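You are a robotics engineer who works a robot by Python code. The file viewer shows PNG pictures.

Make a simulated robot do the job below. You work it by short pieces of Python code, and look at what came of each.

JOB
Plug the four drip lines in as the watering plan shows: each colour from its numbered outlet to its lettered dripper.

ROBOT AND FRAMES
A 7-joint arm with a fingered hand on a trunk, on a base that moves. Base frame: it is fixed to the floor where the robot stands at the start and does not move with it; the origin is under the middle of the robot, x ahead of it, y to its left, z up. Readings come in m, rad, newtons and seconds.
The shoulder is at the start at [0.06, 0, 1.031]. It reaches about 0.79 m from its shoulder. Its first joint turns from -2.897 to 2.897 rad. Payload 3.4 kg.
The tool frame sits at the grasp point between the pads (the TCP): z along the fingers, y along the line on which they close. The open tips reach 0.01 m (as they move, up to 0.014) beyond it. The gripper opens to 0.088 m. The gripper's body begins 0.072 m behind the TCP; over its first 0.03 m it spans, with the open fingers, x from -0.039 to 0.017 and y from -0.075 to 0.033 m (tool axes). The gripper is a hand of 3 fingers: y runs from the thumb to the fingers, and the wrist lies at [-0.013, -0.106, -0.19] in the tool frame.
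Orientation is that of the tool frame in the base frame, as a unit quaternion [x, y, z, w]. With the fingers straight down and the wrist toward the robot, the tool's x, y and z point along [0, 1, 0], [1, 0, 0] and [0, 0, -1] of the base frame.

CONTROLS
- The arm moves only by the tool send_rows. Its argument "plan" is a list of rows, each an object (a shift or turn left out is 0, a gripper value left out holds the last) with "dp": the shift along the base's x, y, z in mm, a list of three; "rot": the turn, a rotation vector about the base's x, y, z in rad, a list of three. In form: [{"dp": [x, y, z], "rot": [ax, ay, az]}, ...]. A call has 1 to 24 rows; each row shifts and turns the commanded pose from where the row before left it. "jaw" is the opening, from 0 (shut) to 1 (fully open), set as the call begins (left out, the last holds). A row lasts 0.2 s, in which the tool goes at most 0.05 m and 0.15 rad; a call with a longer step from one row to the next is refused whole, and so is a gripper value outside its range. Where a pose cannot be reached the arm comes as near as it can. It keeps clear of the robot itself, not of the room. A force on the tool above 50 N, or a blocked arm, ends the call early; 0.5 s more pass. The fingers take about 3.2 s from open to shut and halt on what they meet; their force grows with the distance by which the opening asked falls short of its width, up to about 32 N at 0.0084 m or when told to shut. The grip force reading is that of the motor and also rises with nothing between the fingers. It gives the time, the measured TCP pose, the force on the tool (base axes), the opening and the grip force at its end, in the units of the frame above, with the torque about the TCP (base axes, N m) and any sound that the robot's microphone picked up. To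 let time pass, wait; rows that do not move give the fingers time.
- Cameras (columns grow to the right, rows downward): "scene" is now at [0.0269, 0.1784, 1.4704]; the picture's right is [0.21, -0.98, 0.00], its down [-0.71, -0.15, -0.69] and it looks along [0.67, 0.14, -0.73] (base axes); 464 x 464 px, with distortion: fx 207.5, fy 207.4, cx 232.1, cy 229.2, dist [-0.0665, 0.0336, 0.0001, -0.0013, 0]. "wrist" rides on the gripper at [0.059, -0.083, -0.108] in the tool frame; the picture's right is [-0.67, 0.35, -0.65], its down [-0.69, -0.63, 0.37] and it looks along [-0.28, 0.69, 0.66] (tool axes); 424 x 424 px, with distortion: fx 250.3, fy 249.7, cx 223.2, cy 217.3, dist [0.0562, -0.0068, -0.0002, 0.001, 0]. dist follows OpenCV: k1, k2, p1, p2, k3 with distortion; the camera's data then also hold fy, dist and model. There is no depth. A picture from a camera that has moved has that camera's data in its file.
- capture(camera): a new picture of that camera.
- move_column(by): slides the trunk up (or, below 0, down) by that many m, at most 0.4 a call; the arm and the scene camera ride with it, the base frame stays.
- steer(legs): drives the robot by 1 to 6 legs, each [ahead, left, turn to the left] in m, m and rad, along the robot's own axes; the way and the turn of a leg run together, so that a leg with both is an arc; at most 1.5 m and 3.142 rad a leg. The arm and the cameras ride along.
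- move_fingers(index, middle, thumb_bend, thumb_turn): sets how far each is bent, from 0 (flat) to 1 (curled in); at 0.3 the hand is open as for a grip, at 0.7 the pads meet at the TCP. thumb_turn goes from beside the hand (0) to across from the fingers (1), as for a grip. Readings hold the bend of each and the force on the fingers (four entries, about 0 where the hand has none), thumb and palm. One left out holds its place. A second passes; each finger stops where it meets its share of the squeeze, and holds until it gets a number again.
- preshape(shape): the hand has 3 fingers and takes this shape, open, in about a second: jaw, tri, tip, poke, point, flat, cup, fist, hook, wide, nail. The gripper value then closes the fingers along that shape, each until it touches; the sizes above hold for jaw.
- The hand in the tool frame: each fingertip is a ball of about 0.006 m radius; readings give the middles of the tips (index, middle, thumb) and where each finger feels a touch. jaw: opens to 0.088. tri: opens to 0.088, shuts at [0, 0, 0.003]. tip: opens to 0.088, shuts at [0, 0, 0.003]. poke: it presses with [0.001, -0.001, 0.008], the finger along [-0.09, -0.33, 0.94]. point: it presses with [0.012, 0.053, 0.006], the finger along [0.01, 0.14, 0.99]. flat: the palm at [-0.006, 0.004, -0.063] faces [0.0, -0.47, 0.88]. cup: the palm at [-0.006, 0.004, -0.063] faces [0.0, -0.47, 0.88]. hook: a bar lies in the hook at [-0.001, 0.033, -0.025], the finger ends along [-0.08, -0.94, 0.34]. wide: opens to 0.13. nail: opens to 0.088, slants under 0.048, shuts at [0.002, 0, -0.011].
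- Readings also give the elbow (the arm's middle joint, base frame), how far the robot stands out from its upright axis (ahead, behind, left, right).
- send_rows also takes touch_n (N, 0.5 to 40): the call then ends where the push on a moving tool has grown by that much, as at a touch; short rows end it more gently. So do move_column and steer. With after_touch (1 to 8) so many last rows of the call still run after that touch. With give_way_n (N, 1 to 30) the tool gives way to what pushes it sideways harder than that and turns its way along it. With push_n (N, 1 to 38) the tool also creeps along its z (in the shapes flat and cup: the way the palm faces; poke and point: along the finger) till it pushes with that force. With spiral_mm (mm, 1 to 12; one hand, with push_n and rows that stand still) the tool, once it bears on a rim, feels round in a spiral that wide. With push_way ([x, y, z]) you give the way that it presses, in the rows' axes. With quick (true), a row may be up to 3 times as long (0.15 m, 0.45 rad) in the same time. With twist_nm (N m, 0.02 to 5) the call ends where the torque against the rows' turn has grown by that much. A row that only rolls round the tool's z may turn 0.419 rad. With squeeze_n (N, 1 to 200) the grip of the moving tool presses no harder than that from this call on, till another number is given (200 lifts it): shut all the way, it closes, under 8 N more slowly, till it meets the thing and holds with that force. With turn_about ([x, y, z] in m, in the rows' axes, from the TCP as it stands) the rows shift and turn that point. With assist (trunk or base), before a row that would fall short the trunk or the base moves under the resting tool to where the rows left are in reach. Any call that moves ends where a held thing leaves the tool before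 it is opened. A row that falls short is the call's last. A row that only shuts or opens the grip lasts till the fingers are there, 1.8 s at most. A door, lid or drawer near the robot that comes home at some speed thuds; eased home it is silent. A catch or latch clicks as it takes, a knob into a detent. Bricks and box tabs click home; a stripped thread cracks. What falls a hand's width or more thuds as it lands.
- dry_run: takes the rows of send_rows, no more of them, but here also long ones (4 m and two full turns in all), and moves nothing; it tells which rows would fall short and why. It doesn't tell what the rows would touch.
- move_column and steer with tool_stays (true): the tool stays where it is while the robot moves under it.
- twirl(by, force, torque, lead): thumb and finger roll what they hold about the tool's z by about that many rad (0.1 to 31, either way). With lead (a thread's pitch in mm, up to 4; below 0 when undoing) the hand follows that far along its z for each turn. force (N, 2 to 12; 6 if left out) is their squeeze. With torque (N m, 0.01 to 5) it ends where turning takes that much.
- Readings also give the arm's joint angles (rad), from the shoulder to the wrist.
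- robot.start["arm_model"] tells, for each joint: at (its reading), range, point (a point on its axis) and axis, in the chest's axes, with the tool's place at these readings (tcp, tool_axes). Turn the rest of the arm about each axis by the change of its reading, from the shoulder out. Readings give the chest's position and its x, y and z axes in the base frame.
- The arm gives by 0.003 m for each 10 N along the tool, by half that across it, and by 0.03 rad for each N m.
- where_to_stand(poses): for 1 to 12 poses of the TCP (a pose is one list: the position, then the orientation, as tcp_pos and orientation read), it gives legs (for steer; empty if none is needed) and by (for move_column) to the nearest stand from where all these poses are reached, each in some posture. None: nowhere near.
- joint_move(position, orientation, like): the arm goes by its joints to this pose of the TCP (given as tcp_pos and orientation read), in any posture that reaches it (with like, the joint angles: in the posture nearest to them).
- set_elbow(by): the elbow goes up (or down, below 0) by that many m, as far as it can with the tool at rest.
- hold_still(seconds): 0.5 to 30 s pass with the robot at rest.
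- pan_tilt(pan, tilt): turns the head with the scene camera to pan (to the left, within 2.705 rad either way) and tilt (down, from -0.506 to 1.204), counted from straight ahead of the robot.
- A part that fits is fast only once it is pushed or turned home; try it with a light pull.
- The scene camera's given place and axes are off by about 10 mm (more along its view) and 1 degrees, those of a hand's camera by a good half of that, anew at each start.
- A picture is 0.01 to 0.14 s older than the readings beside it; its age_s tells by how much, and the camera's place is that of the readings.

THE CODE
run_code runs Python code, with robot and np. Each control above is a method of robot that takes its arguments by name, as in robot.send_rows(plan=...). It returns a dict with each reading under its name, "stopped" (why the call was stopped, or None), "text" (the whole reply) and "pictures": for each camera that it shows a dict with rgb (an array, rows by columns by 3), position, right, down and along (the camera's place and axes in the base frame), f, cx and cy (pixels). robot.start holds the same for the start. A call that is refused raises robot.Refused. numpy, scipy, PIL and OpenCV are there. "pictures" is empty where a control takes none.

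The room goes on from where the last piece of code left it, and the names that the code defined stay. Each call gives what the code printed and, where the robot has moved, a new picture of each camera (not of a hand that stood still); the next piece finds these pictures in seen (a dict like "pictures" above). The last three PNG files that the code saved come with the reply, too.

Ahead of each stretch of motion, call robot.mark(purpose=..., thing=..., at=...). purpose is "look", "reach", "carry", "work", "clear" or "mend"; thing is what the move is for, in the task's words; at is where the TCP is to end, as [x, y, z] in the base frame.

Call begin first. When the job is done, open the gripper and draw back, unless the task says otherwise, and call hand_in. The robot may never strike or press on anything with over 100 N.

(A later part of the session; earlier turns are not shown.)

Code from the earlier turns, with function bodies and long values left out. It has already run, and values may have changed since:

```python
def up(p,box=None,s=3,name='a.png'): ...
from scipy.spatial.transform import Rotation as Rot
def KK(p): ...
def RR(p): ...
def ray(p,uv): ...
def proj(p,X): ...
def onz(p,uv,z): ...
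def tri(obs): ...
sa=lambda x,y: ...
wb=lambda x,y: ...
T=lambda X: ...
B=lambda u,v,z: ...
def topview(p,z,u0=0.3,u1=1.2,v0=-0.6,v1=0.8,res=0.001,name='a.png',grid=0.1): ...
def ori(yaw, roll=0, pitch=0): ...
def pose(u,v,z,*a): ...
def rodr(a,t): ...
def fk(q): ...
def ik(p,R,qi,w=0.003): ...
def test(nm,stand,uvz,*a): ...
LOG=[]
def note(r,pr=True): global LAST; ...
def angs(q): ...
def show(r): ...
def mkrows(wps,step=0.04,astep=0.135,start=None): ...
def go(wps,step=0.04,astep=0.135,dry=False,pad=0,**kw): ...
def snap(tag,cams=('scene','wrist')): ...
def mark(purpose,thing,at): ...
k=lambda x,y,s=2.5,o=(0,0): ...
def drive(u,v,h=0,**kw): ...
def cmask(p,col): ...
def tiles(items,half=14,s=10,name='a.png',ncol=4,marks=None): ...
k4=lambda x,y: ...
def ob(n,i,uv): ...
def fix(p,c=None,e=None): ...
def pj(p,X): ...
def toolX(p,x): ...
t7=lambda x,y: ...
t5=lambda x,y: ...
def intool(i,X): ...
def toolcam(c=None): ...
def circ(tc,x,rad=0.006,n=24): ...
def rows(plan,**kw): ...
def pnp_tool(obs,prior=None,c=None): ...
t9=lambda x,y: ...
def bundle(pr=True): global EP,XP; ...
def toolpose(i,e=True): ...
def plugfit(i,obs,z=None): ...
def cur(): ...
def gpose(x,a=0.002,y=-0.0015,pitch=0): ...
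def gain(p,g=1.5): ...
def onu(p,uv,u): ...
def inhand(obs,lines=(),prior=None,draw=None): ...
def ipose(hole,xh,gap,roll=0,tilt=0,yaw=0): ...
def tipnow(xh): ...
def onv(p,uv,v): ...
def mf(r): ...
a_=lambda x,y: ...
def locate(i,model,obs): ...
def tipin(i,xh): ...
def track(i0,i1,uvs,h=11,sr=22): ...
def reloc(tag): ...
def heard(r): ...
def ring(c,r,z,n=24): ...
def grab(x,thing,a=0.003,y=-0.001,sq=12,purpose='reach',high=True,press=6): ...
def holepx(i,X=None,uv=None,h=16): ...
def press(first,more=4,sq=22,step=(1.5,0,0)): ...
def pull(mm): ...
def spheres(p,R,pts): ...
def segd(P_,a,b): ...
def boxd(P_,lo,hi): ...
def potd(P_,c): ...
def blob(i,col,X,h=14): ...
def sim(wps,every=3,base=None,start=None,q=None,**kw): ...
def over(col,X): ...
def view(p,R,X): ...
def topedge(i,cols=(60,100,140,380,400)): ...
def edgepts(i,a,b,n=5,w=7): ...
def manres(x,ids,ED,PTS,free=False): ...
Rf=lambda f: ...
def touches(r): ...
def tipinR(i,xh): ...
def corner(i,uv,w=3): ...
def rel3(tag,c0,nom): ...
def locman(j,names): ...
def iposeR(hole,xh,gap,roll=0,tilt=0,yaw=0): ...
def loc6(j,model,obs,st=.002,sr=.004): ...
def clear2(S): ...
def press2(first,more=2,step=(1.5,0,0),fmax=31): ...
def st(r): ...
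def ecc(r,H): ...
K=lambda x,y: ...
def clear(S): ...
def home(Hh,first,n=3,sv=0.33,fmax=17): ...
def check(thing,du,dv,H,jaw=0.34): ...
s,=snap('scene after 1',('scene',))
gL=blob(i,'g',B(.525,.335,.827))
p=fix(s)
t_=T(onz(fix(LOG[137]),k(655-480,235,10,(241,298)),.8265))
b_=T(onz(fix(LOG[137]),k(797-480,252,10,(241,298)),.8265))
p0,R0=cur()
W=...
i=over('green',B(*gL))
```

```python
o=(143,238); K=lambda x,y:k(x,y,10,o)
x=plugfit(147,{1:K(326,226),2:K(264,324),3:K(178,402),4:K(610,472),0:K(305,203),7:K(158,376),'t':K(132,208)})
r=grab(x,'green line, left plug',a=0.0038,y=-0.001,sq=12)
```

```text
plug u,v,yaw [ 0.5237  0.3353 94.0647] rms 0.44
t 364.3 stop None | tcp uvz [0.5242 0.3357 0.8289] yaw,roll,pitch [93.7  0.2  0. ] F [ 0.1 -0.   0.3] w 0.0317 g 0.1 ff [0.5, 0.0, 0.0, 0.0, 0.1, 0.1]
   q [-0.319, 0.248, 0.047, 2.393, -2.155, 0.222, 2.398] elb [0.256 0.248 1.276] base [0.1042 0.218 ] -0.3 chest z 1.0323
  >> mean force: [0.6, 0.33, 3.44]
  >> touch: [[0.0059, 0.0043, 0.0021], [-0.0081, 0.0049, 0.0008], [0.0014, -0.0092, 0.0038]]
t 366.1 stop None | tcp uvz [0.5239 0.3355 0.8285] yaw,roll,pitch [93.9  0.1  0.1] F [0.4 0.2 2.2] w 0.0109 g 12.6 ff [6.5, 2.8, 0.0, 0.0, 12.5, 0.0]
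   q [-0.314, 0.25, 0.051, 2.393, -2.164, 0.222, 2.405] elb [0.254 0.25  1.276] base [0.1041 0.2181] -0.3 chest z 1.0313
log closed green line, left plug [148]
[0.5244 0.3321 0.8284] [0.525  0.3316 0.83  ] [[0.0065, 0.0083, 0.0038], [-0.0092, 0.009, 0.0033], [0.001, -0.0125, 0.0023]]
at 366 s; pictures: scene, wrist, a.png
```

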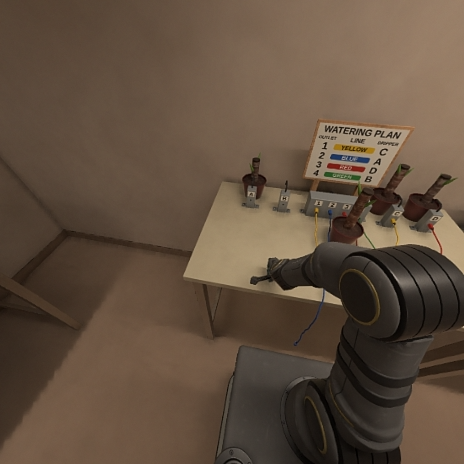

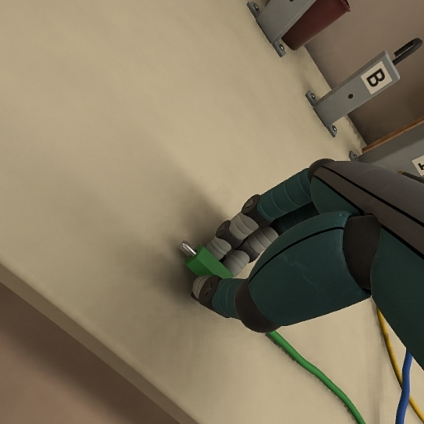

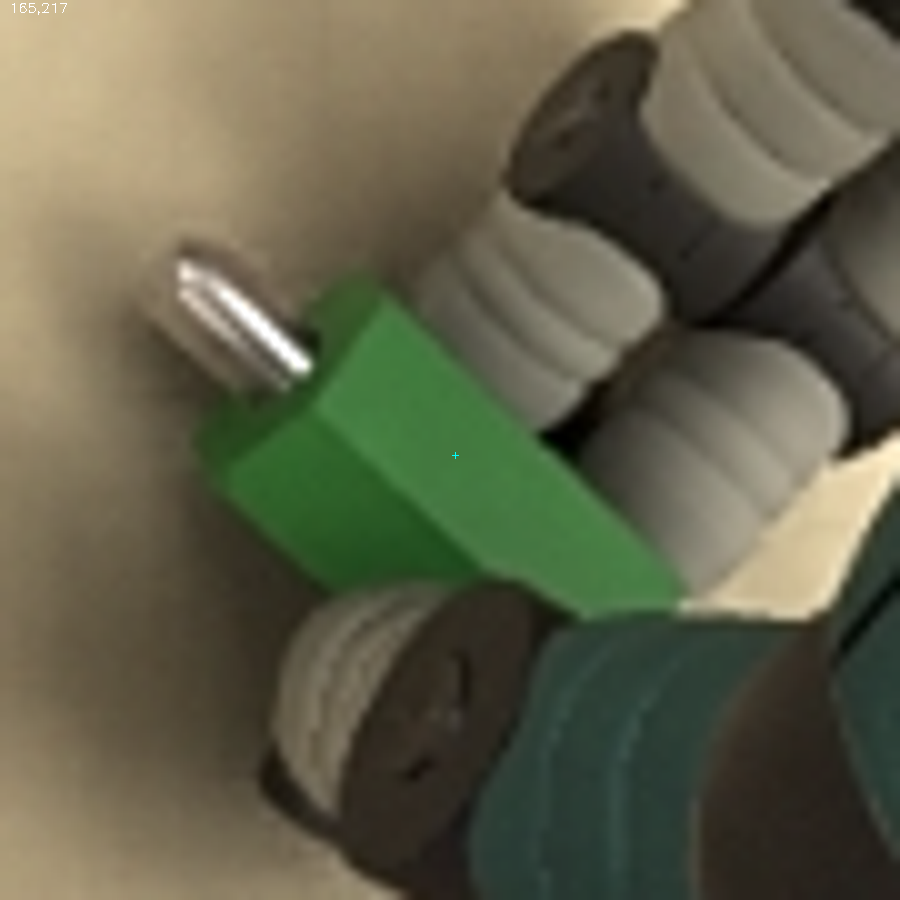

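```python
o=(165,217); K=lambda x,y:k(x,y,10,o)
xh=inhand({0:K(356,266),1:K(386,296),2:K(317,402),3:K(222,484),7:K(195,438),4:K(686,584),'t':K(165,260)},[((2,5),K(482,568)),((3,6),K(330,590))],{2:(0.003,0.0005)})
for nm,X,js in (('B',B(.887,.304,.87),(139,140,147,148)),('A',B(.887,.453,.87),(139,140,147))):
    ob=[(fix(LOG[j]),holepx(j,X,h=5)) for j in js]; P_,e=tri(ob); print(nm,T(P_),e,[T(onu(p,q,.8865)) for p,q in ob])
p0,R0=cur()
W=[(p0+B(.004,-.002,.025),R0),(B(.57,.32,.878),ori(65)),(B(.635,.275,.885),ori(12))]
sim(W,every=4,step=0.028,astep=0.11)
mark('carry','green line plug to dripper B',B(.845,.301,.872))
r=go(W,step=0.028,astep=0.11)
r=drive(0.259,0.30)
s,w=snap('toward B'); i=len(LOG)-1; tiles([(gain(w,1.6),(210,262))],half=45,s=10,ncol=1,marks=[[]]); print(r['fingertips'],T(cur()[0]))
```

```text
centre [ 4.1 -1.8  2.9] rpy [-8.6  0.7  0.2] sd [0.2 0.3 0.4] [1.2 1.1 0.9] tip [23.9 -1.7  2.7] res [ 0.1 -0.4  0.2 -0.3 -0.8  0.7 -2.6 -0.9 -1.5  0.2  0.2  0.   3.2  2.1  1.   0.1 -0.1]
hole px 139 [352.1429 159.0714] pred [352.7641 159.0237] area 14
hole px 140 [372.1579 145.4737] pred [372.2452 145.4071] area 19
hole px 147 [332.5    108.7143] pred [332.3072 108.0915] area 14
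hole px 148 [350.1111  95.8889] pred [350.9994  95.2438] area 18
B [0.8897 0.303  0.8689] [0.0003, 0.0006, 0.0006, 0.0007] [array([0.8865, 0.3046, 0.8694]), array([0.8865, 0.3042, 0.87  ]), array([0.8865, 0.3031, 0.8699]), array([0.8865, 0.3041, 0.8688])]
hole px 139 [290.125   69.6667] pred [291.4128  69.8272] area 24
hole px 140 [309.1111  47.7778] pred [309.4885  48.3586] area 27
hole px 147 [274.6818  17.3636] pred [274.7387  16.6904] area 22
A [0.8925 0.4537 0.8684] [0.0009, 0.0007, 0.0003] [array([0.8865, 0.4542, 0.869 ]), array([0.8865, 0.4538, 0.8701]), array([0.8865, 0.4524, 0.8696])]
0 [0.526 0.331 0.842] e0.000 [-0.36  0.2  -0.    2.4  -2.01  0.19  2.24] elb [0.24 0.25 1.28] {}
4 [0.561 0.323 0.876] e0.000 [-0.35  0.22  0.07  2.2  -1.16  0.47  1.74] elb [0.25 0.25 1.28] {}
8 [0.594 0.309 0.882] e0.000 [-0.37  0.39  0.07  1.94 -0.95  0.79  1.87] elb [0.28 0.26 1.26] {}
12 [0.625 0.286 0.885] e0.000 [-0.35  0.58  0.03  1.62 -0.77  1.09  2.  ] elb [0.32 0.28 1.23] {}
14 [0.635 0.275 0.885] e0.000 [-0.34  0.66  0.02  1.49 -0.71  1.2   2.05] elb [0.34 0.28 1.22] {}
{'stem': (188, 14), 'leaf': (219, 14), 'pot': (151, 14), 'man': (236, 14), 'sign': (314, 14), 'plants': (255, 14), 'B': (206, 14), 'A': (209, 14)}
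  >> touch: [[0.0038, 0.0053, 0.0021], [-0.0089, 0.0048, 0.0017], [0.0004, -0.0091, 0.0029]]
  >> joints allow a turn about the tool's z of: [1.222, -3.84]
t 370.1 stop None | tcp uvz [0.636  0.2771 0.8841] yaw,roll,pitch [12.2 -0.   0.1] F [ 0.5 -0.2 -0.5] w 0.0106 g 12.5 ff [6.7, 3.3, 0.0, 0.0, 9.9, 0.0]
   q [-0.426, 0.667, -0.098, 1.482, -0.634, 1.173, 2.009] elb [0.337 0.292 1.216] base [0.1041 0.2181] -0.3 chest z 1.0313
  >> touch: [[0.0037, 0.0053, 0.002], [-0.0093, 0.0054, 0.0025], [0.0001, -0.0087, 0.0029]]
t 371.9 stop None | tcp uvz [0.789  0.3608 0.8852] yaw,roll,pitch [12.2 -0.   0.1] F [-0.1 -0.9 -1.1] w 0.0106 g 12.8 ff [6.4, 3.3, 0.0, 0.0, 9.6, 0.0]
   q [-0.424, 0.67, -0.098, 1.478, -0.634, 1.173, 2.009] elb [0.487 0.375 1.214] base [0.253  0.3007] -0.1 chest z 1.0317
log toward B [149, 150]
[[0.0039, 0.0095, 0.0026], [-0.009, 0.0093, 0.0026], [-0.0005, -0.0137, 0.0026]] [0.7891 0.3605 0.884 ]
at 372 s; pictures: scene, wrist, a.png
```

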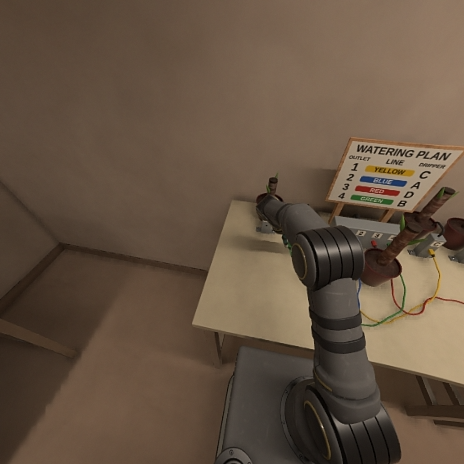

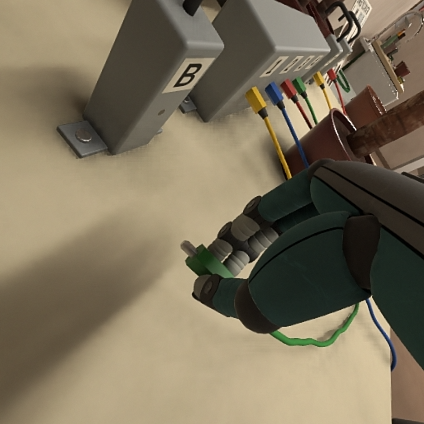

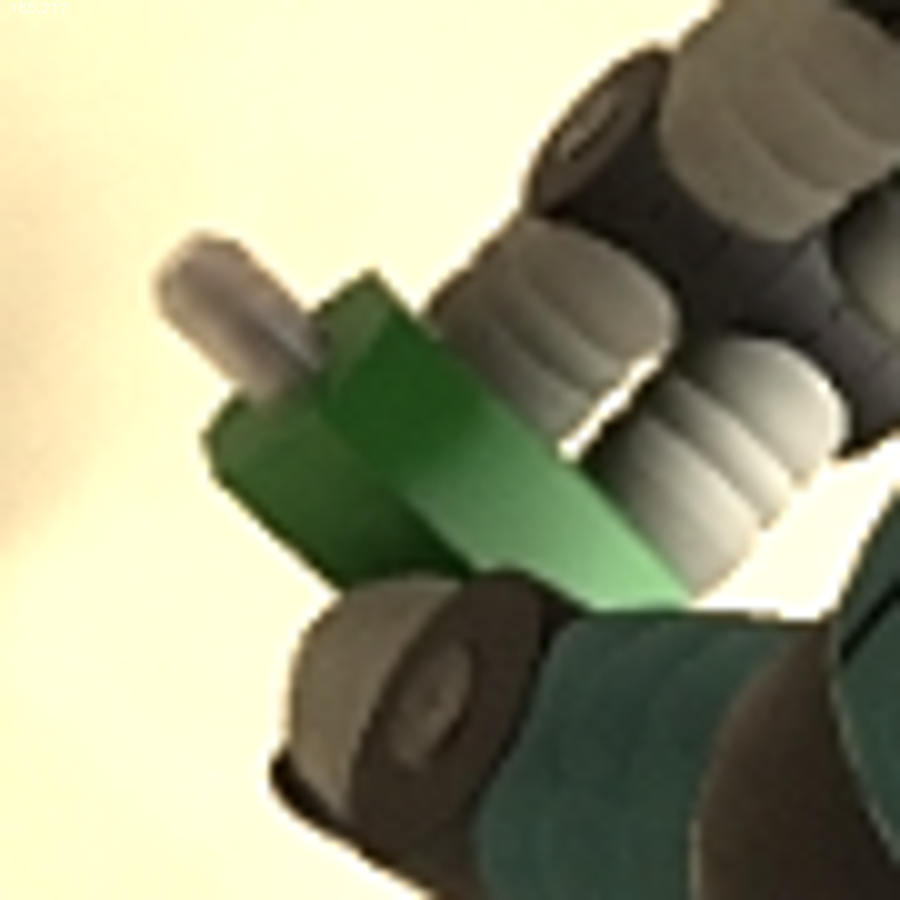

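```python
xh=inhand({0:K(374,266),1:K(396,300),2:K(323,404),3:K(222,482),7:K(199,440),4:K(694,603),'t':K(177,253)},[((2,5),K(472,568)),((3,6),K(340,590))],{2:(0.0025,0.0005),1:(-0.0021,0.0005)})
X=B(.887,.304,.8695); q=holepx(150,X,h=8); p=fix(LOG[150]); print(T(onz(p,q,.8695)),T(onv(p,q,.304)))
ob=[(fix(LOG[j]),holepx(j,X,h=5)) for j in (139,140,147,148)]+[(p,q)]*2; P_,e=tri(ob); print(T(P_),e)
HB=T(onz(p,q,.8695))
a,Ra=ipose(HB,xh,0.012,roll=0,tilt=3,yaw=0); print(T(a),angs(Ra.as_quat()))
W=[(B(.828,.315,.876),ori(3,0,1)),(a,Ra)]
sim(W,every=4,step=0.02,astep=0.08)
sim(W+[(a+B(.022,0,0),ori(0,0,4.5))],every=40,step=0.02,astep=0.08)
tiles([(gain(p,1.3),(85,136)),(gain(p,1.3),(160,112))],half=30,s=8,ncol=2,marks=[[],[q]])
```

```text
centre [ 3.8 -2.1  2.4] rpy [-10.9   0.4   2.2] sd [0.2 0.3 0.4] [1.2 1.1 0.9] tip [23.6 -1.3  2.2] res [-0.3 -0.1  0.3 -0.5 -1.3  0.5 -1.8 -1.1 -0.2 -1.2  0.1 -0.6  3.3  2.7  1.8 -2.1 -0.2 -0. ]
hole px 150 [160.8571 111.9524] pred [162.7102 113.315 ] area 21
[0.8882 0.3048 0.8695] [0.8885 0.304  0.8689]
hole px 139 [352.1429 159.0714] pred [352.407  159.2103] area 14
hole px 140 [372.1579 145.4737] pred [371.8435 145.6176] area 19
hole px 147 [332.5    108.7143] pred [331.9902 108.3125] area 14
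hole px 148 [350.1111  95.8889] pred [350.6467  95.4895] area 18
[0.8887 0.3034 0.8689] [0.0002, 0.0007, 0.0009, 0.0005, 0.0004, 0.0004]
[0.8526 0.3025 0.8707] [ 2.3 -0.1  2.6]
0 [0.793 0.353 0.883] e0.000 [-0.41  0.68 -0.1   1.46 -0.63  1.18  2.01] elb [0.49 0.37 1.21] {}
4 [0.844 0.306 0.872] e0.000 [-0.29  0.89 -0.13  1.15 -0.57  1.25  1.97] elb [0.53 0.36 1.17] {'plants': 40, 'B': 26, 'A': 34}
5 [0.853 0.303 0.871] e0.000 [-0.28  0.92 -0.13  1.1  -0.57  1.25  1.96] elb [0.54 0.36 1.16] {'plants': 35, 'B': 19, 'A': 36}
{'stem': (197, 4), 'leaf': (222, 4), 'pot': (159, 4), 'man': (75, 5), 'sign': (121, 5), 'plants': (35, 5), 'B': (19, 5), 'A': (30, 3)}
0 [0.794 0.352 0.883] e0.000 [-0.41  0.68 -0.1   1.46 -0.63  1.18  2.01] elb [0.49 0.37 1.21] {}
6 [0.875 0.303 0.871] e0.000 [-0.27  1.02 -0.13  0.92 -0.55  1.31  1.97] elb [0.55 0.36 1.14] {'plants': 20, 'B': -2}
{'stem': (196, 4), 'leaf': (221, 4), 'pot': (158, 4), 'man': (71, 6), 'sign': (102, 6), 'plants': (20, 6), 'B': (-2, 6), 'A': (30, 2)}
at 372 s; pictures: a.png
```

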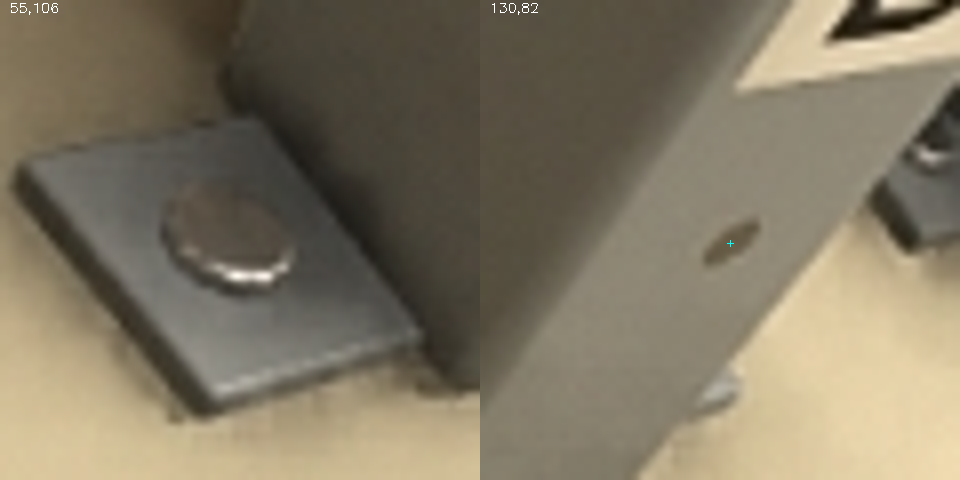

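```python
BM={'screw':onz(p,k(228,228,8,(55,106)),.826),'c1':onz(p,k(20,162,8,(55,106)),.823),'c2':onz(p,k(212,394,8,(55,106)),.823),'hole':B(*HB)}
a,Ra=ipose((HB[0],.3043,.8695),xh,0.012,roll=0,tilt=3,yaw=-1)
W=[(B(.828,.315,.876),ori(3,0,1)),(a+[0,0,.0005],Ra)]
r=go(W,step=0.02,astep=0.08)
w,=snap('before B',('wrist',)); i=len(LOG)-1; p=fix(w); ms=pj(p,np.array(list(BM.values()))); print(ms,tipnow(xh))
tiles([(gain(w,1.6),(205,258)),(gain(w,1.6),ms[0])],half=40,s=6,ncol=2,marks=[ms,ms])
```

```text
>> touch: [[0.0039, 0.0051, 0.003], [-0.0087, 0.0047, 0.0017], [0.0002, -0.0089, 0.003]]
  >> joints allow a turn about the tool's z of: [0.349, -3.316]
t 373.6 stop None | tcp uvz [0.8509 0.3023 0.8729] yaw,roll,pitch [ 1.4 -0.2  2.5] F [ 0.3  0.2 -1.1] w 0.0106 g 11.9 ff [6.0, 3.5, 0.1, 0.0, 9.2, 0.0]
   q [-0.29, 0.923, -0.145, 1.086, -0.557, 1.271, 1.965] elb [0.535 0.361 1.164] base [0.2528 0.3006] -0.1 chest z 1.0317
log before B [151]
[[ 57.8871 273.061 ]
 [ 19.2281 276.7157]
 [ 60.9721 304.1384]
 [158.7798 229.1435]] (array([0.874 , 0.3033, 0.8729]), array([ 0.9986, -0.0184,  0.0497]))
at 374 s; pictures: scene, wrist, a.png
```

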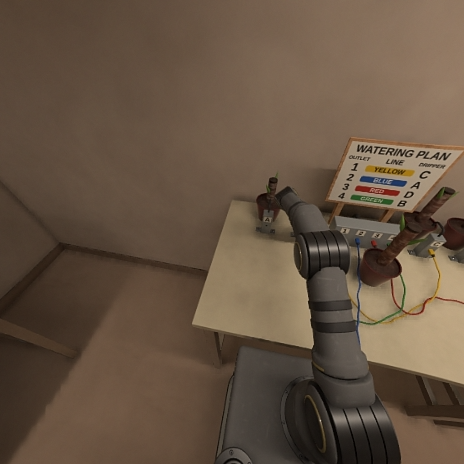

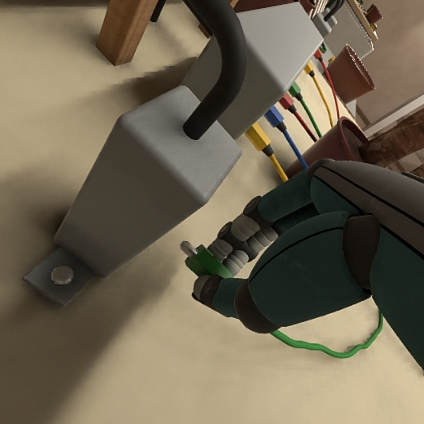

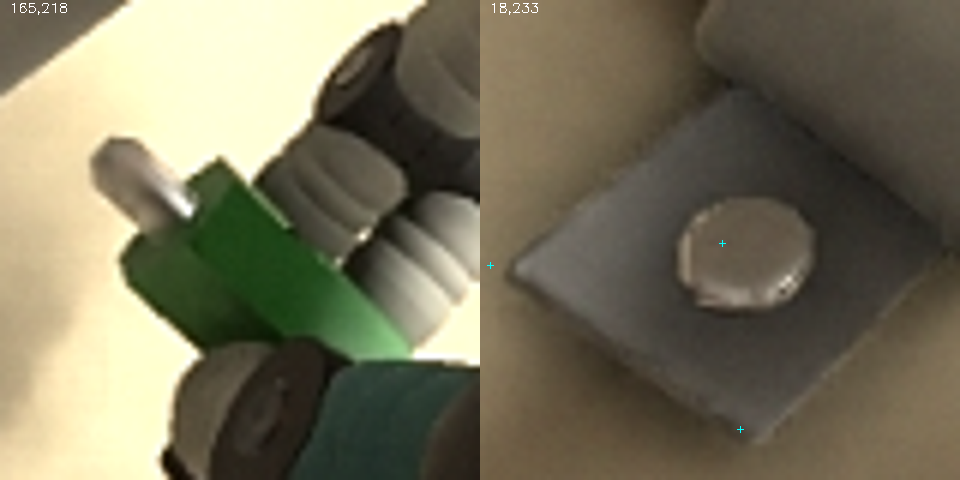

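```python
o2=(18,233); K2=lambda x,y:k(x-480,y,6,o2)
inv=loc6(151,BM,{'screw':K2(750,248),'c1':K2(514,266),'c2':K2(760,434)},st=.0015,sr=.002)
print(T(tipin(151,xh)),T(inv(tipin(151,xh))),HB)
tiles([(gain(LOG[151],1.4),(193,132)),(gain(LOG[151],1.4),(238,153)),(gain(LOG[151],1.6),(102,275)),(gain(LOG[150],1.4),(190,12)),(gain(LOG[150],1.4),(222,45)),(gain(LOG[150],1.6),(113,153))],half=20,s=8,ncol=3)
```

```text
shift [-0.0016 -0.0005  0.0008] rot [ 0.     -0.0001 -0.0005] res [-1.8 -0.5  0.4  0.8  1.1 -0.4 -0.8 -0.7  0.5  0.  -0.  -0.3]
[0.874  0.3033 0.8729] [0.8756 0.3039 0.8722] [0.8882 0.3048 0.8695]
at 374 s; pictures: a.png
```

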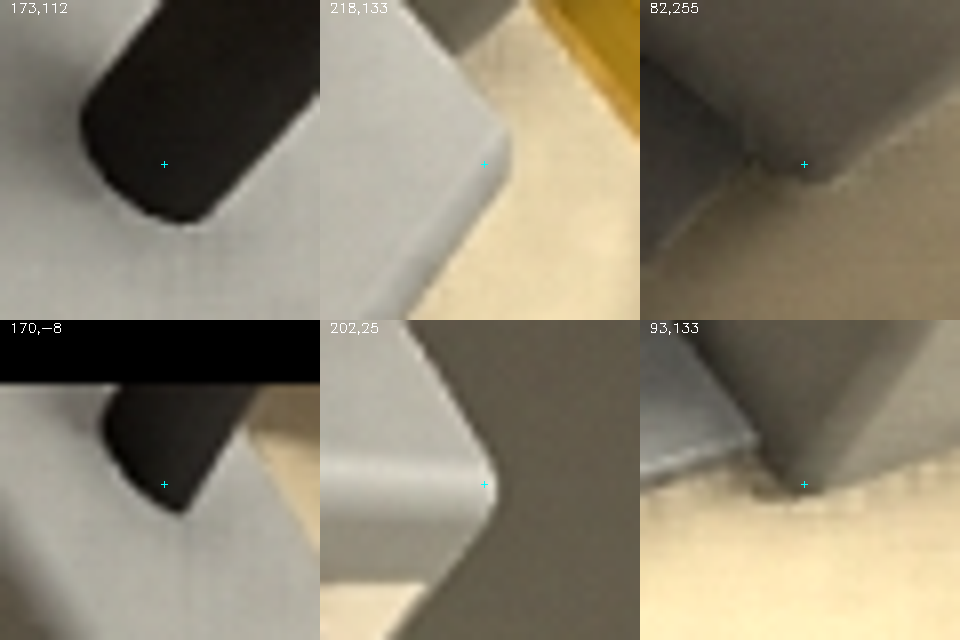

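```python
BM['tube']=onz(fix(LOG[150]),(187.4,9.6),.923); print(T(BM['tube']))
inv=loc6(151,BM,{'screw':K2(750,248),'c1':K2(514,266),'c2':K2(760,434),'tube':(190.6,131.75)},st=.0015,sr=.002)
t=T(inv(tipin(151,xh))); print(t)
dv=float(np.clip((.3046-t[1])*1e3,-.5,1.5)); dz=float(np.clip((.8697-t[2])*1e3,-2.8,-1.2)); print(dv,dz)
mark('work','green line plug into dripper B',B(.873,.303,.871))
r=rows([(3,dv/2,dz/2),(3.5,dv/2,dz/2)])
print(T(cur()[0]),tipnow(xh))
r=rows([(1.5,0,0)]*10,touch_n=4); st(r); print(tipnow(xh))
w,=snap('touch B',('wrist',)); tiles([(gain(w,1.6),(210,262))],half=45,s=8,ncol=1,marks=[[]])
```

```text
[0.91   0.3019 0.923 ]
shift [-0.0018 -0.0006 -0.0002] rot [ 0.0001 -0.0028 -0.0015] res [-1.5  0.1  1.1  1.3  1.2 -0.2 -0.8 -0.9 -0.9 -0.9 -0.1  0.6 -1.2 -0.8]
[0.8758 0.304  0.873 ]
0.5828142714707774 -2.8
  >> touch: [[0.004, 0.0053, 0.0021], [-0.0095, 0.005, 0.0019], [-0.0002, -0.0092, 0.0028]]
t 374.6 stop None | tcp uvz [0.8593 0.304  0.8704] yaw,roll,pitch [ 1.4 -0.2  2.5] F [0.3 0.4 0.2] w 0.0106 g 12.5 ff [5.9, 3.3, 0.0, 0.0, 9.2, 0.0]
   q [-0.283, 0.965, -0.143, 1.025, -0.552, 1.286, 1.955] elb [0.542 0.36  1.152] base [0.2528 0.3006] -0.1 chest z 1.0317
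[0.858  0.3023 0.869 ] (array([0.8817, 0.3041, 0.8678]), array([ 0.9984, -0.018 ,  0.054 ]))
  >> touch: [[0.0054, 0.0053, 0.0019], [-0.0092, 0.0066, 0.002], [-0.0014, -0.0083, 0.0035]]
  >> stopped in row 7: the force on the tool changed by as much as was asked; the commanded pose now lies on the row's line, as far along as the tool got
t 376.5 stop stopped in row 7: the force on the tool changed by as much as was asked; the commanded pose now lies on the row's line, as far along as the tool got | tcp uvz [0.8642 0.3042 0.8684] yaw,roll,pitch [ 1.4 -0.2  2.5] F [-2.1 -0.1  0.5] w 0.0102 g 12.2 ff [4.9, 3.6, 0.1, 0.0, 8.8, 0.0]
   q [-0.276, 0.998, -0.143, 0.972, -0.548, 1.3, 1.941] elb [0.544 0.359 1.144] base [0.2528 0.3006] -0.1 chest z 1.0317
   F [-2.1 -0.1  0.5] M [0.   0.03 0.01] [[0.0061, 0.0082, 0.0035], [-0.0091, 0.0104, 0.0034], [-0.0005, -0.0132, 0.0019]] [0.8629 0.3024 0.8679] []
(array([0.8866, 0.3042, 0.8668]), array([ 0.9985, -0.0172,  0.0518]))
log touch B [152]
at 376 s; pictures: scene, wrist, a.png
```

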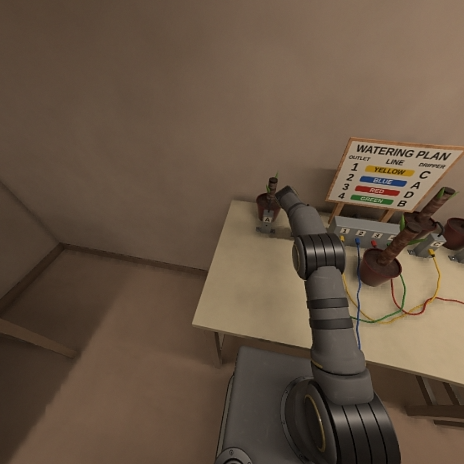

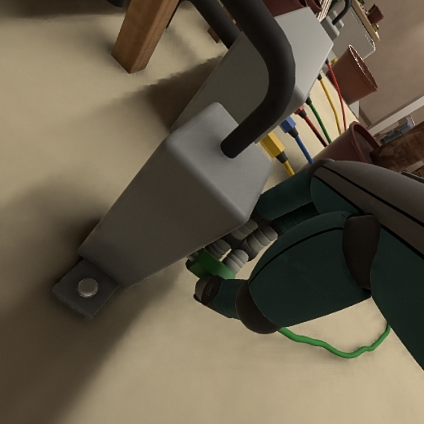

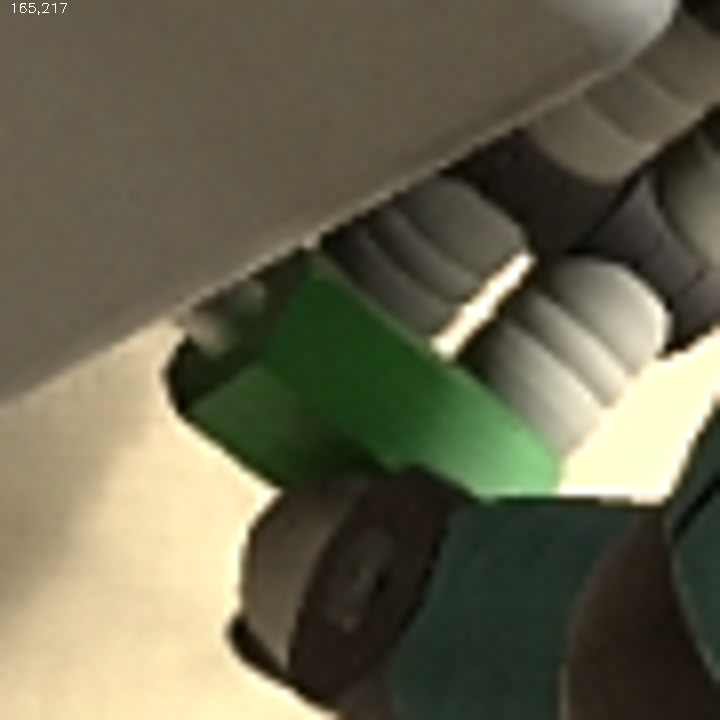

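```python
p=fix(LOG[152]); ms=pj(p,np.array(list(BM.values()))); print(ms)
tiles([(gain(p,2.2),(203,262)),(gain(p,1.8),(86,290)),(gain(p,1.5),(232,148))],half=36,s=7,ncol=2,marks=[ms,ms,ms])
```

```text
[[ 83.0846 283.9228]
 [ 46.4083 288.2624]
 [ 86.4641 315.2383]
 [183.8307 240.0385]
 [221.3798 143.0455]]
at 376 s; pictures: a.png
```

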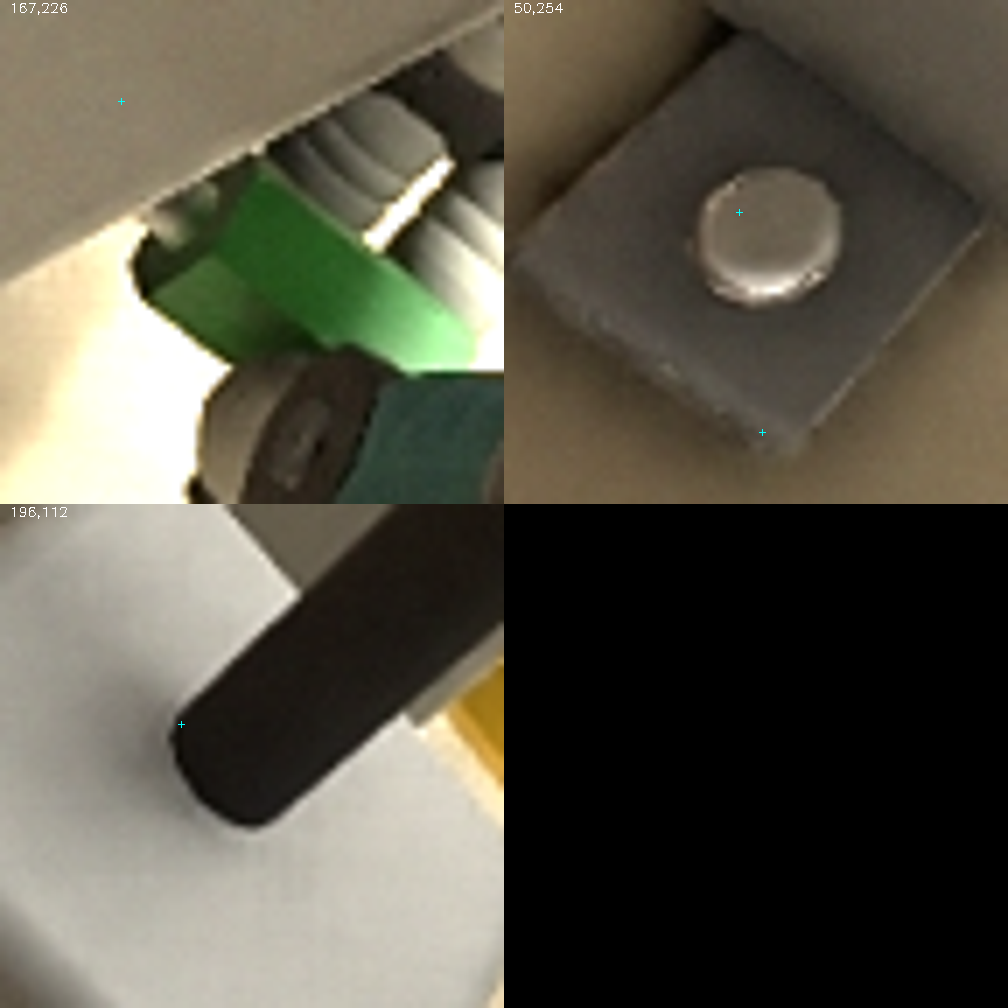

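```python
K=lambda x,y:k(x,y,7,(167,226)); K2=lambda x,y:k(x-504,y,7,(50,254))
x2=inhand({0:K(250,148),1:K(262,168),2:K(214,250),3:K(149,298),7:K(128,264),4:K(474,338)},[((2,5),K(322,340)),((3,6),K(228,360))],{2:(0.0025,0.0005),1:(-0.0025,0.0008)})
inv=loc6(152,BM,{'screw':K2(774,226),'c1':K2(512,254),'c2':K2(784,445),'tube':k(236,762-504,7,(196,112))},st=.0015,sr=.002)
p0,R0=toolpose(152,False)
print(T(tipin(152,x2)),T(inv(tipin(152,x2))),T(inv(tipin(152,xh))),HB,T((R0*Rot.from_euler('xyz',x2[3:])).apply([1,0,0])))
```

```text
centre [ 2.6 -1.5  3.1] rpy [-12.2   1.2  -5.3] sd [0.3 0.3 0.4] [1.2 1.1 0.9] tip [22.3 -3.3  2.7] res [-2.4 -3.4  0.6 -0.2  0.5  0.7 -0.9  0.8  0.4 -0.4  2.1  2.3  1.3 -1.3  1.3  1.3]
shift [-0.0026 -0.      0.0006] rot [-0.0003 -0.005  -0.0024] res [-1.4  0.4  0.9  1.1  2.3  0.5 -1.6 -1.5 -1.6 -0.7  0.4  0.9 -2.4 -1.2]
[0.8852 0.3061 0.8662] [0.8878 0.3062 0.8655] [0.8891 0.3043 0.8661] [0.8882 0.3048 0.8695] [0.9914 0.1135 0.0653]
at 376 s; pictures: none, as the robot has not moved
```

```python
r=rows([(-2.2,0,1,0,0,-.03),(-.3,0,2,0,0,-.03)]); st(r); print(tipnow(x2))
w,=snap('B again',('wrist',))
r=rows([(1.3,0,0)]*8,touch_n=4); st(r); print(tipnow(x2))
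w2,=snap('touch B',('wrist',)); p=fix(w2); ms=pj(p,np.array(list(BM.values())))
tiles([(gain(p,2.2),(203,262)),(gain(p,1.8),(90,290)),(gain(p,1.5),(232,158)),(gain(w,2.2),(203,262))],half=36,s=7,ncol=2,marks=[ms,ms,ms,[]])
```

```text
>> touch: [[0.0044, 0.0049, 0.0015], [-0.0086, 0.0065, 0.002], [0.0011, -0.008, 0.0028]]
t 377.5 stop None | tcp uvz [0.8642 0.3036 0.8705] yaw,roll,pitch [-2.  -0.3  2.6] F [ 0.5  0.8 -0.8] w 0.0091 g 11.5 ff [4.8, 3.7, 0.0, 0.0, 9.5, 0.1]
   q [-0.278, 1.021, -0.147, 0.923, -0.529, 1.356, 1.969] elb [0.546 0.362 1.138] base [0.2528 0.3006] -0.1 chest z 1.0317
   F [ 0.5  0.8 -0.8] M [ 0.03 -0.    0.03] [[0.0062, 0.0092, 0.0031], [-0.0098, 0.0095, 0.0031], [-0.0001, -0.0117, 0.002]] [0.8618 0.3029 0.8711] []
(array([0.8843, 0.3053, 0.8694]), array([0.9963, 0.0547, 0.0668]))
log B again [153]
  >> touch: [[0.005, 0.0043, 0.0022], [-0.0083, 0.0048, 0.0019], [-0.0002, -0.0081, 0.0036]]
  >> stopped in row 6: the force on the tool changed by as much as was asked; the commanded pose now lies on the row's line, as far along as the tool got
t 379.2 stop stopped in row 6: the force on the tool changed by as much as was asked; the commanded pose now lies on the row's line, as far along as the tool got | tcp uvz [0.8672 0.3036 0.8711] yaw,roll,pitch [-2.  -0.4  2.6] F [-1.4  1.6 -0.7] w 0.009 g 11.8 ff [5.2, 4.1, 0.1, 0.1, 10.7, 0.0]
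   q [-0.272, 1.042, -0.147, 0.887, -0.525, 1.368, 1.96] elb [0.548 0.361 1.135] base [0.2528 0.3006] -0.1 chest z 1.0317
   F [-1.4  1.6 -0.7] M [-0.01 -0.02  0.05] [[0.0051, 0.008, 0.0033], [-0.0098, 0.0084, 0.0027], [-0.0002, -0.0126, 0.0018]] [0.8656 0.3016 0.8708] []
(array([0.8881, 0.304 , 0.8691]), array([0.9961, 0.0573, 0.0666]))
log touch B [154]
at 379 s; pictures: scene, wrist, a.png
```

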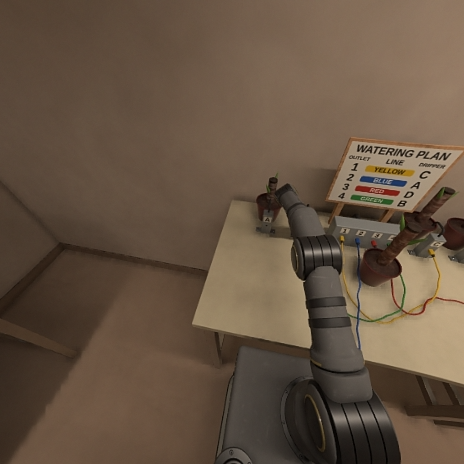

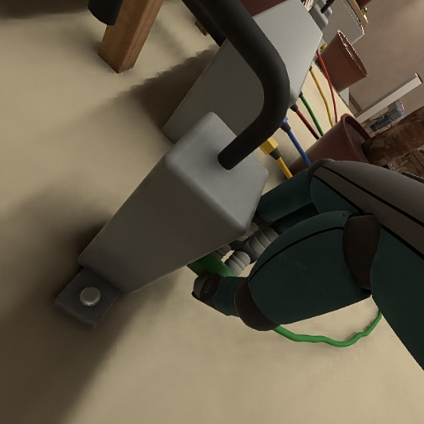

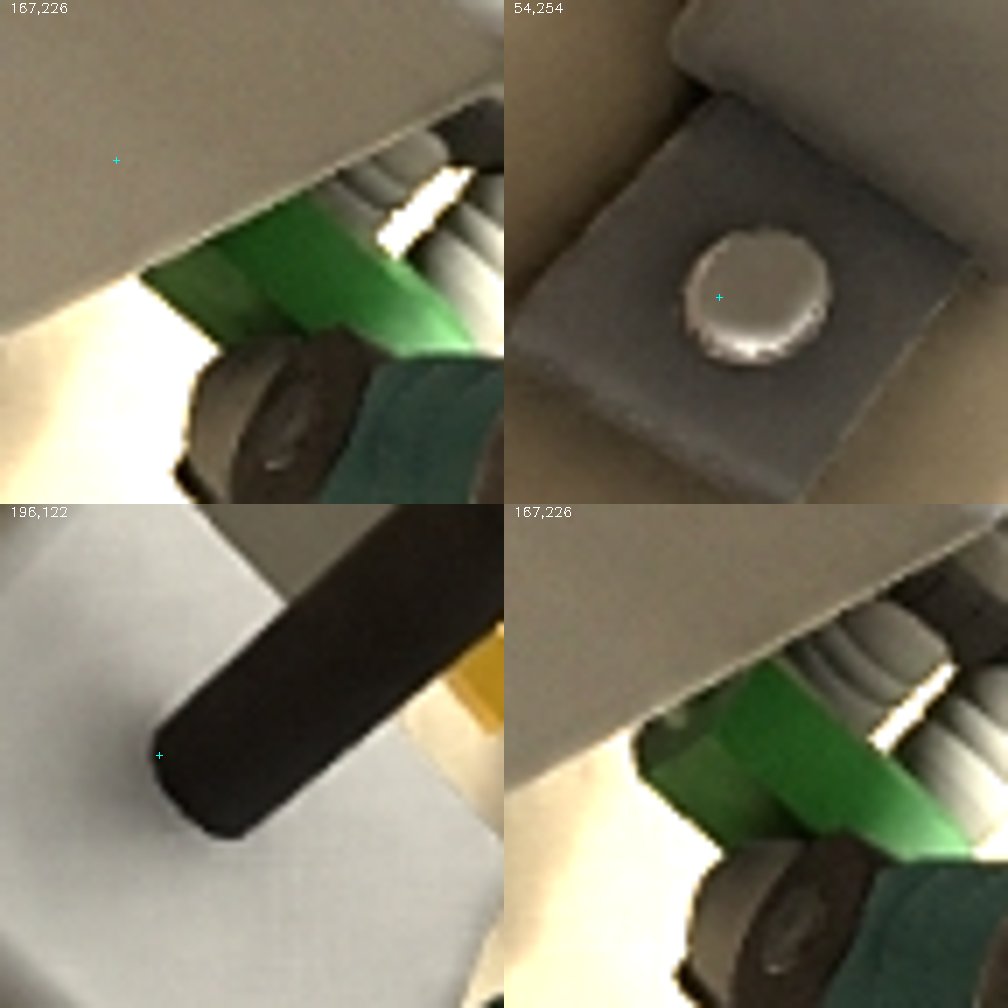

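```python
Hh=(0.888,0.3048,0.8698)
r=rows([(1,.2,.5,0,-.018,.02),(1,.2,.5,0,-.017,.02)]+[(0,0,0)]*3); ecc(r,Hh)
r=rows([(0,0,0)]*4,jaw=0,squeeze_n=26); F,ev,ez=ecc(r,Hh); print(r['fingertips'])
if abs(F[1])<3 and abs(F[2])<3: r=home(Hh,[(1.8,.7,0.1),(1.8,.6,.1),(1.8,.6,.1)])
```

```text
>> mean force: [-3.83, -1.54, -1.57]
  >> touch: [[0.0045, 0.0042, 0.0029], [-0.0096, 0.005, 0.0018], [-0.0001, -0.0072, 0.0027]]
t 380.3 stop None | tcp uvz [0.8682 0.3036 0.873 ] yaw,roll,pitch [0.1 0.1 4.4] F [-4.7  0.3 -1.2] w 0.0092 g 12.1 ff [6.3, 3.3, 0.1, 0.0, 9.5, 0.0]
   q [-0.281, 0.988, -0.152, 0.979, -0.543, 1.288, 1.972] elb [0.541 0.359 1.148] base [0.2528 0.3005] -0.1 chest z 1.0317
   F [-4.1  0.2 -1.6] M [-0.01  0.04  0.01] P [0.867  0.3027 0.8723] e mm -0.6 0.8 [0.0053, -0.0098, -0.0002] [0.0095, 0.0084, -0.0126] []
  >> mean force: [-4.14, -1.39, -1.57]
  >> touch: [[0.0042, 0.0052, 0.0031], [-0.0103, 0.0056, 0.0021], [-0.0004, -0.008, 0.0026]]
t 381.2 stop None | tcp uvz [0.8686 0.304  0.8731] yaw,roll,pitch [0.1 0.1 4.4] F [-3.4 -0.1 -1.3] w 0.0062 g 25.7 ff [14.7, 7.8, 0.1, 0.1, 23.5, 0.1]
   q [-0.281, 0.988, -0.15, 0.977, -0.543, 1.29, 1.97] elb [0.541 0.359 1.148] base [0.2528 0.3006] -0.1 chest z 1.0317
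   F [-4.3  0.5 -1.6] M [0.03 0.01 0.05] P [0.8674 0.3031 0.8724] e mm 7.6 7.8 [0.0052, -0.0112, -0.0003] [0.0075, 0.0081, -0.0108] []
[[0.0052, 0.0075, 0.0028], [-0.0112, 0.0081, 0.0028], [-0.0003, -0.0108, 0.0023]]
  >> mean force: [-8.09, -6.25, -2.09]
  >> touch: [[0.0049, 0.0072, 0.0036], [-0.0103, 0.0056, 0.0019], [0.0007, -0.008, 0.0024]]
t 382.6 stop None | tcp uvz [0.8723 0.3046 0.874 ] yaw,roll,pitch [-0.  -0.   4.3] F [-9.7 -2.6 -1.5] w 0.0064 g 25.7 ff [17.0, 8.8, 0.1, 0.0, 22.9, 0.0]
   q [-0.276, 1.025, -0.148, 0.913, -0.538, 1.319, 1.958] elb [0.547 0.361 1.138] base [0.2528 0.3005] -0.1 chest z 1.0322
   F [-10.   -2.3  -2.1] M [-0.02  0.04 -0.01] P [0.8716 0.304  0.8731] e mm 2.1 2.4 [0.0052, -0.0099, -0.0003] [0.0075, 0.0085, -0.0108] []
  >> mean force: [-7.49, -5.87, -1.6]
  >> touch: [[0.0052, 0.0063, 0.0028], [-0.0097, 0.0051, 0.0023], [0.0003, -0.0081, 0.0017]]
  >> heard: snap
t 383.7 stop None | tcp uvz [0.8741 0.3056 0.8721] yaw,roll,pitch [-0.  -0.   4.3] F [-9.8 -2.5 -1.5] w 0.0064 g 25.8 ff [17.2, 9.4, 0.1, 0.1, 23.4, 0.0]
   q [-0.274, 1.037, -0.148, 0.892, -0.536, 1.326, 1.953] elb [0.548 0.361 1.137] base [0.2528 0.3006] -0.1 chest z 1.0322
   F [-9.2 -2.2 -1.6] M [ 0.02  0.06 -0.03] P [0.8739 0.3049 0.8718] e mm 0.2 -1.9 [0.0052, -0.0116, -0.0003] [0.0104, 0.0074, -0.0108] ['heard: snap']
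at 384 s; pictures: scene, wrist
```

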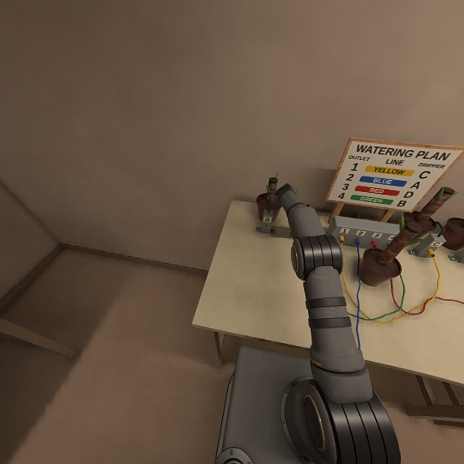

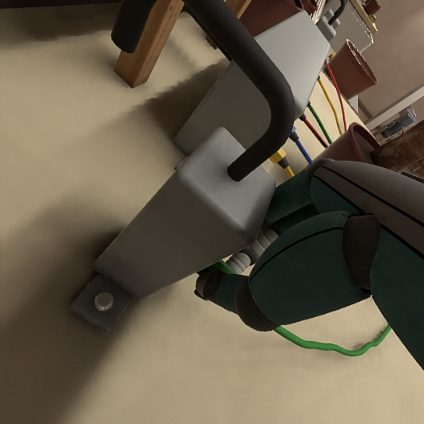

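```python
F=check('green line plug in dripper B',8,2.3,(0.8865,0.3045,0.870))
```

```text
>> mean force: [5.79, 2.72, -1.64]
  >> touch: [[0.0079, 0.0055, 0.0025], [-0.0075, 0.0047, 0.0018], [0.002, -0.0084, 0.0021]]
t 385.0 stop None | tcp uvz [0.8697 0.3028 0.8726] yaw,roll,pitch [ 0.2 -0.1  4.7] F [ 5.4  1.  -1.5] w 0.0059 g 25.5 ff [15.6, 6.8, 0.1, 0.0, 22.4, 0.0]
   q [-0.281, 0.99, -0.154, 0.974, -0.541, 1.285, 1.97] elb [0.543 0.359 1.149] base [0.253  0.3007] -0.1 chest z 1.0322
   F [ 5.4  1.  -1.5] M [ 0.   -0.01 -0.01] [[0.0077, 0.008, 0.0029], [-0.0098, 0.0068, 0.0031], [0.0025, -0.0106, 0.0016]] [0.8687 0.3021 0.8714] []
pull [ 6.3966  0.074  -1.64  ]
  >> mean force: [-0.07, -0.22, -0.09]
t 386.2 stop None | tcp uvz [0.8713 0.3031 0.8729] yaw,roll,pitch [0.1 0.1 4.5] F [-0.5  0.2 -0.3] w 0.0293 g 0.2 ff [0.1, 0.0, 0.0, 0.1, 0.0, 0.0]
   q [-0.278, 1.005, -0.152, 0.944, -0.538, 1.3, 1.962] elb [0.544 0.358 1.142] base [0.2527 0.3006] -0.1 chest z 1.032
   F [-0.5  0.2 -0.3] M [-0.02 -0.    0.01] [[0.0066, 0.0215, 0.0025], [-0.0107, 0.0215, 0.0031], [0.0002, -0.0208, 0.0017]] [0.8708 0.3025 0.8726] []
log released green line plug in dripper B [155]
at 386 s; pictures: scene, wrist, a.png
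```

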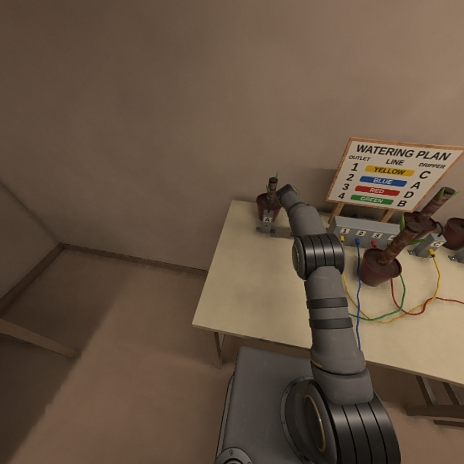

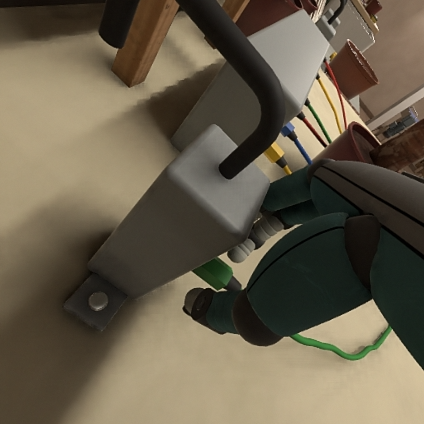

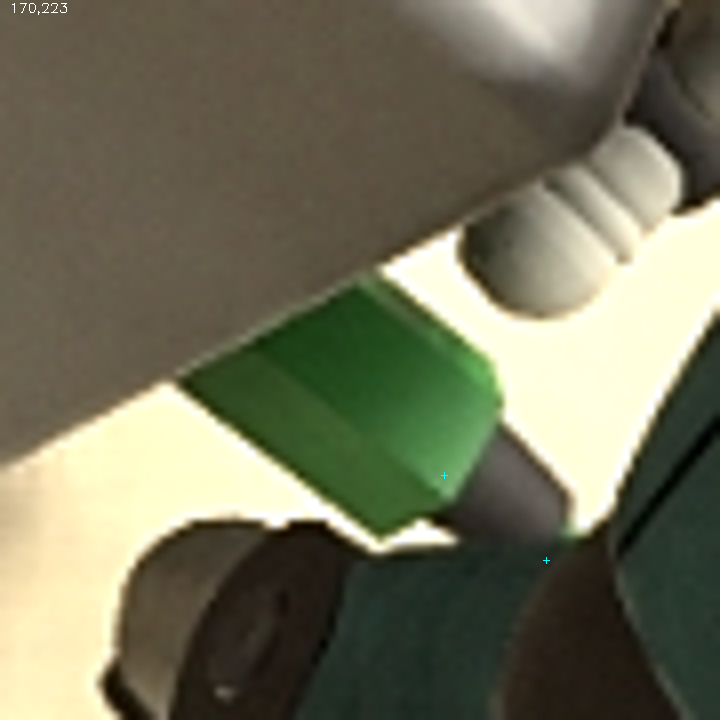

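```python
s,=snap('scene after B',('scene',)); iS=len(LOG)-1
p=fix(LOG[146]); print([T(onu(p,(295.4,343.7),u)) for u in (.44,.46,.48)],T(onz(p,(322,301),.822)))
print(T(onz(fix(LOG[150]),(393,360),.822)))
tiles([(gain(LOG[146],1.6),(305,325)),(gain(LOG[150],1.4),(380,345)),(gain(s,1.3),(375,320))],half=40,s=6,ncol=2,marks=[[],[],[]])
print(T(np.array(s['position'])))
```

```text
log scene after B [156]
[array([0.44  , 0.1522, 0.4342]), array([0.46 , 0.137, 0.369]), array([0.48  , 0.1217, 0.3039])] [0.4688 0.1549 0.822 ]
[0.4679 0.1476 0.822 ]
[0.2835 0.4776 1.4716]
at 386 s; pictures: a.png
```

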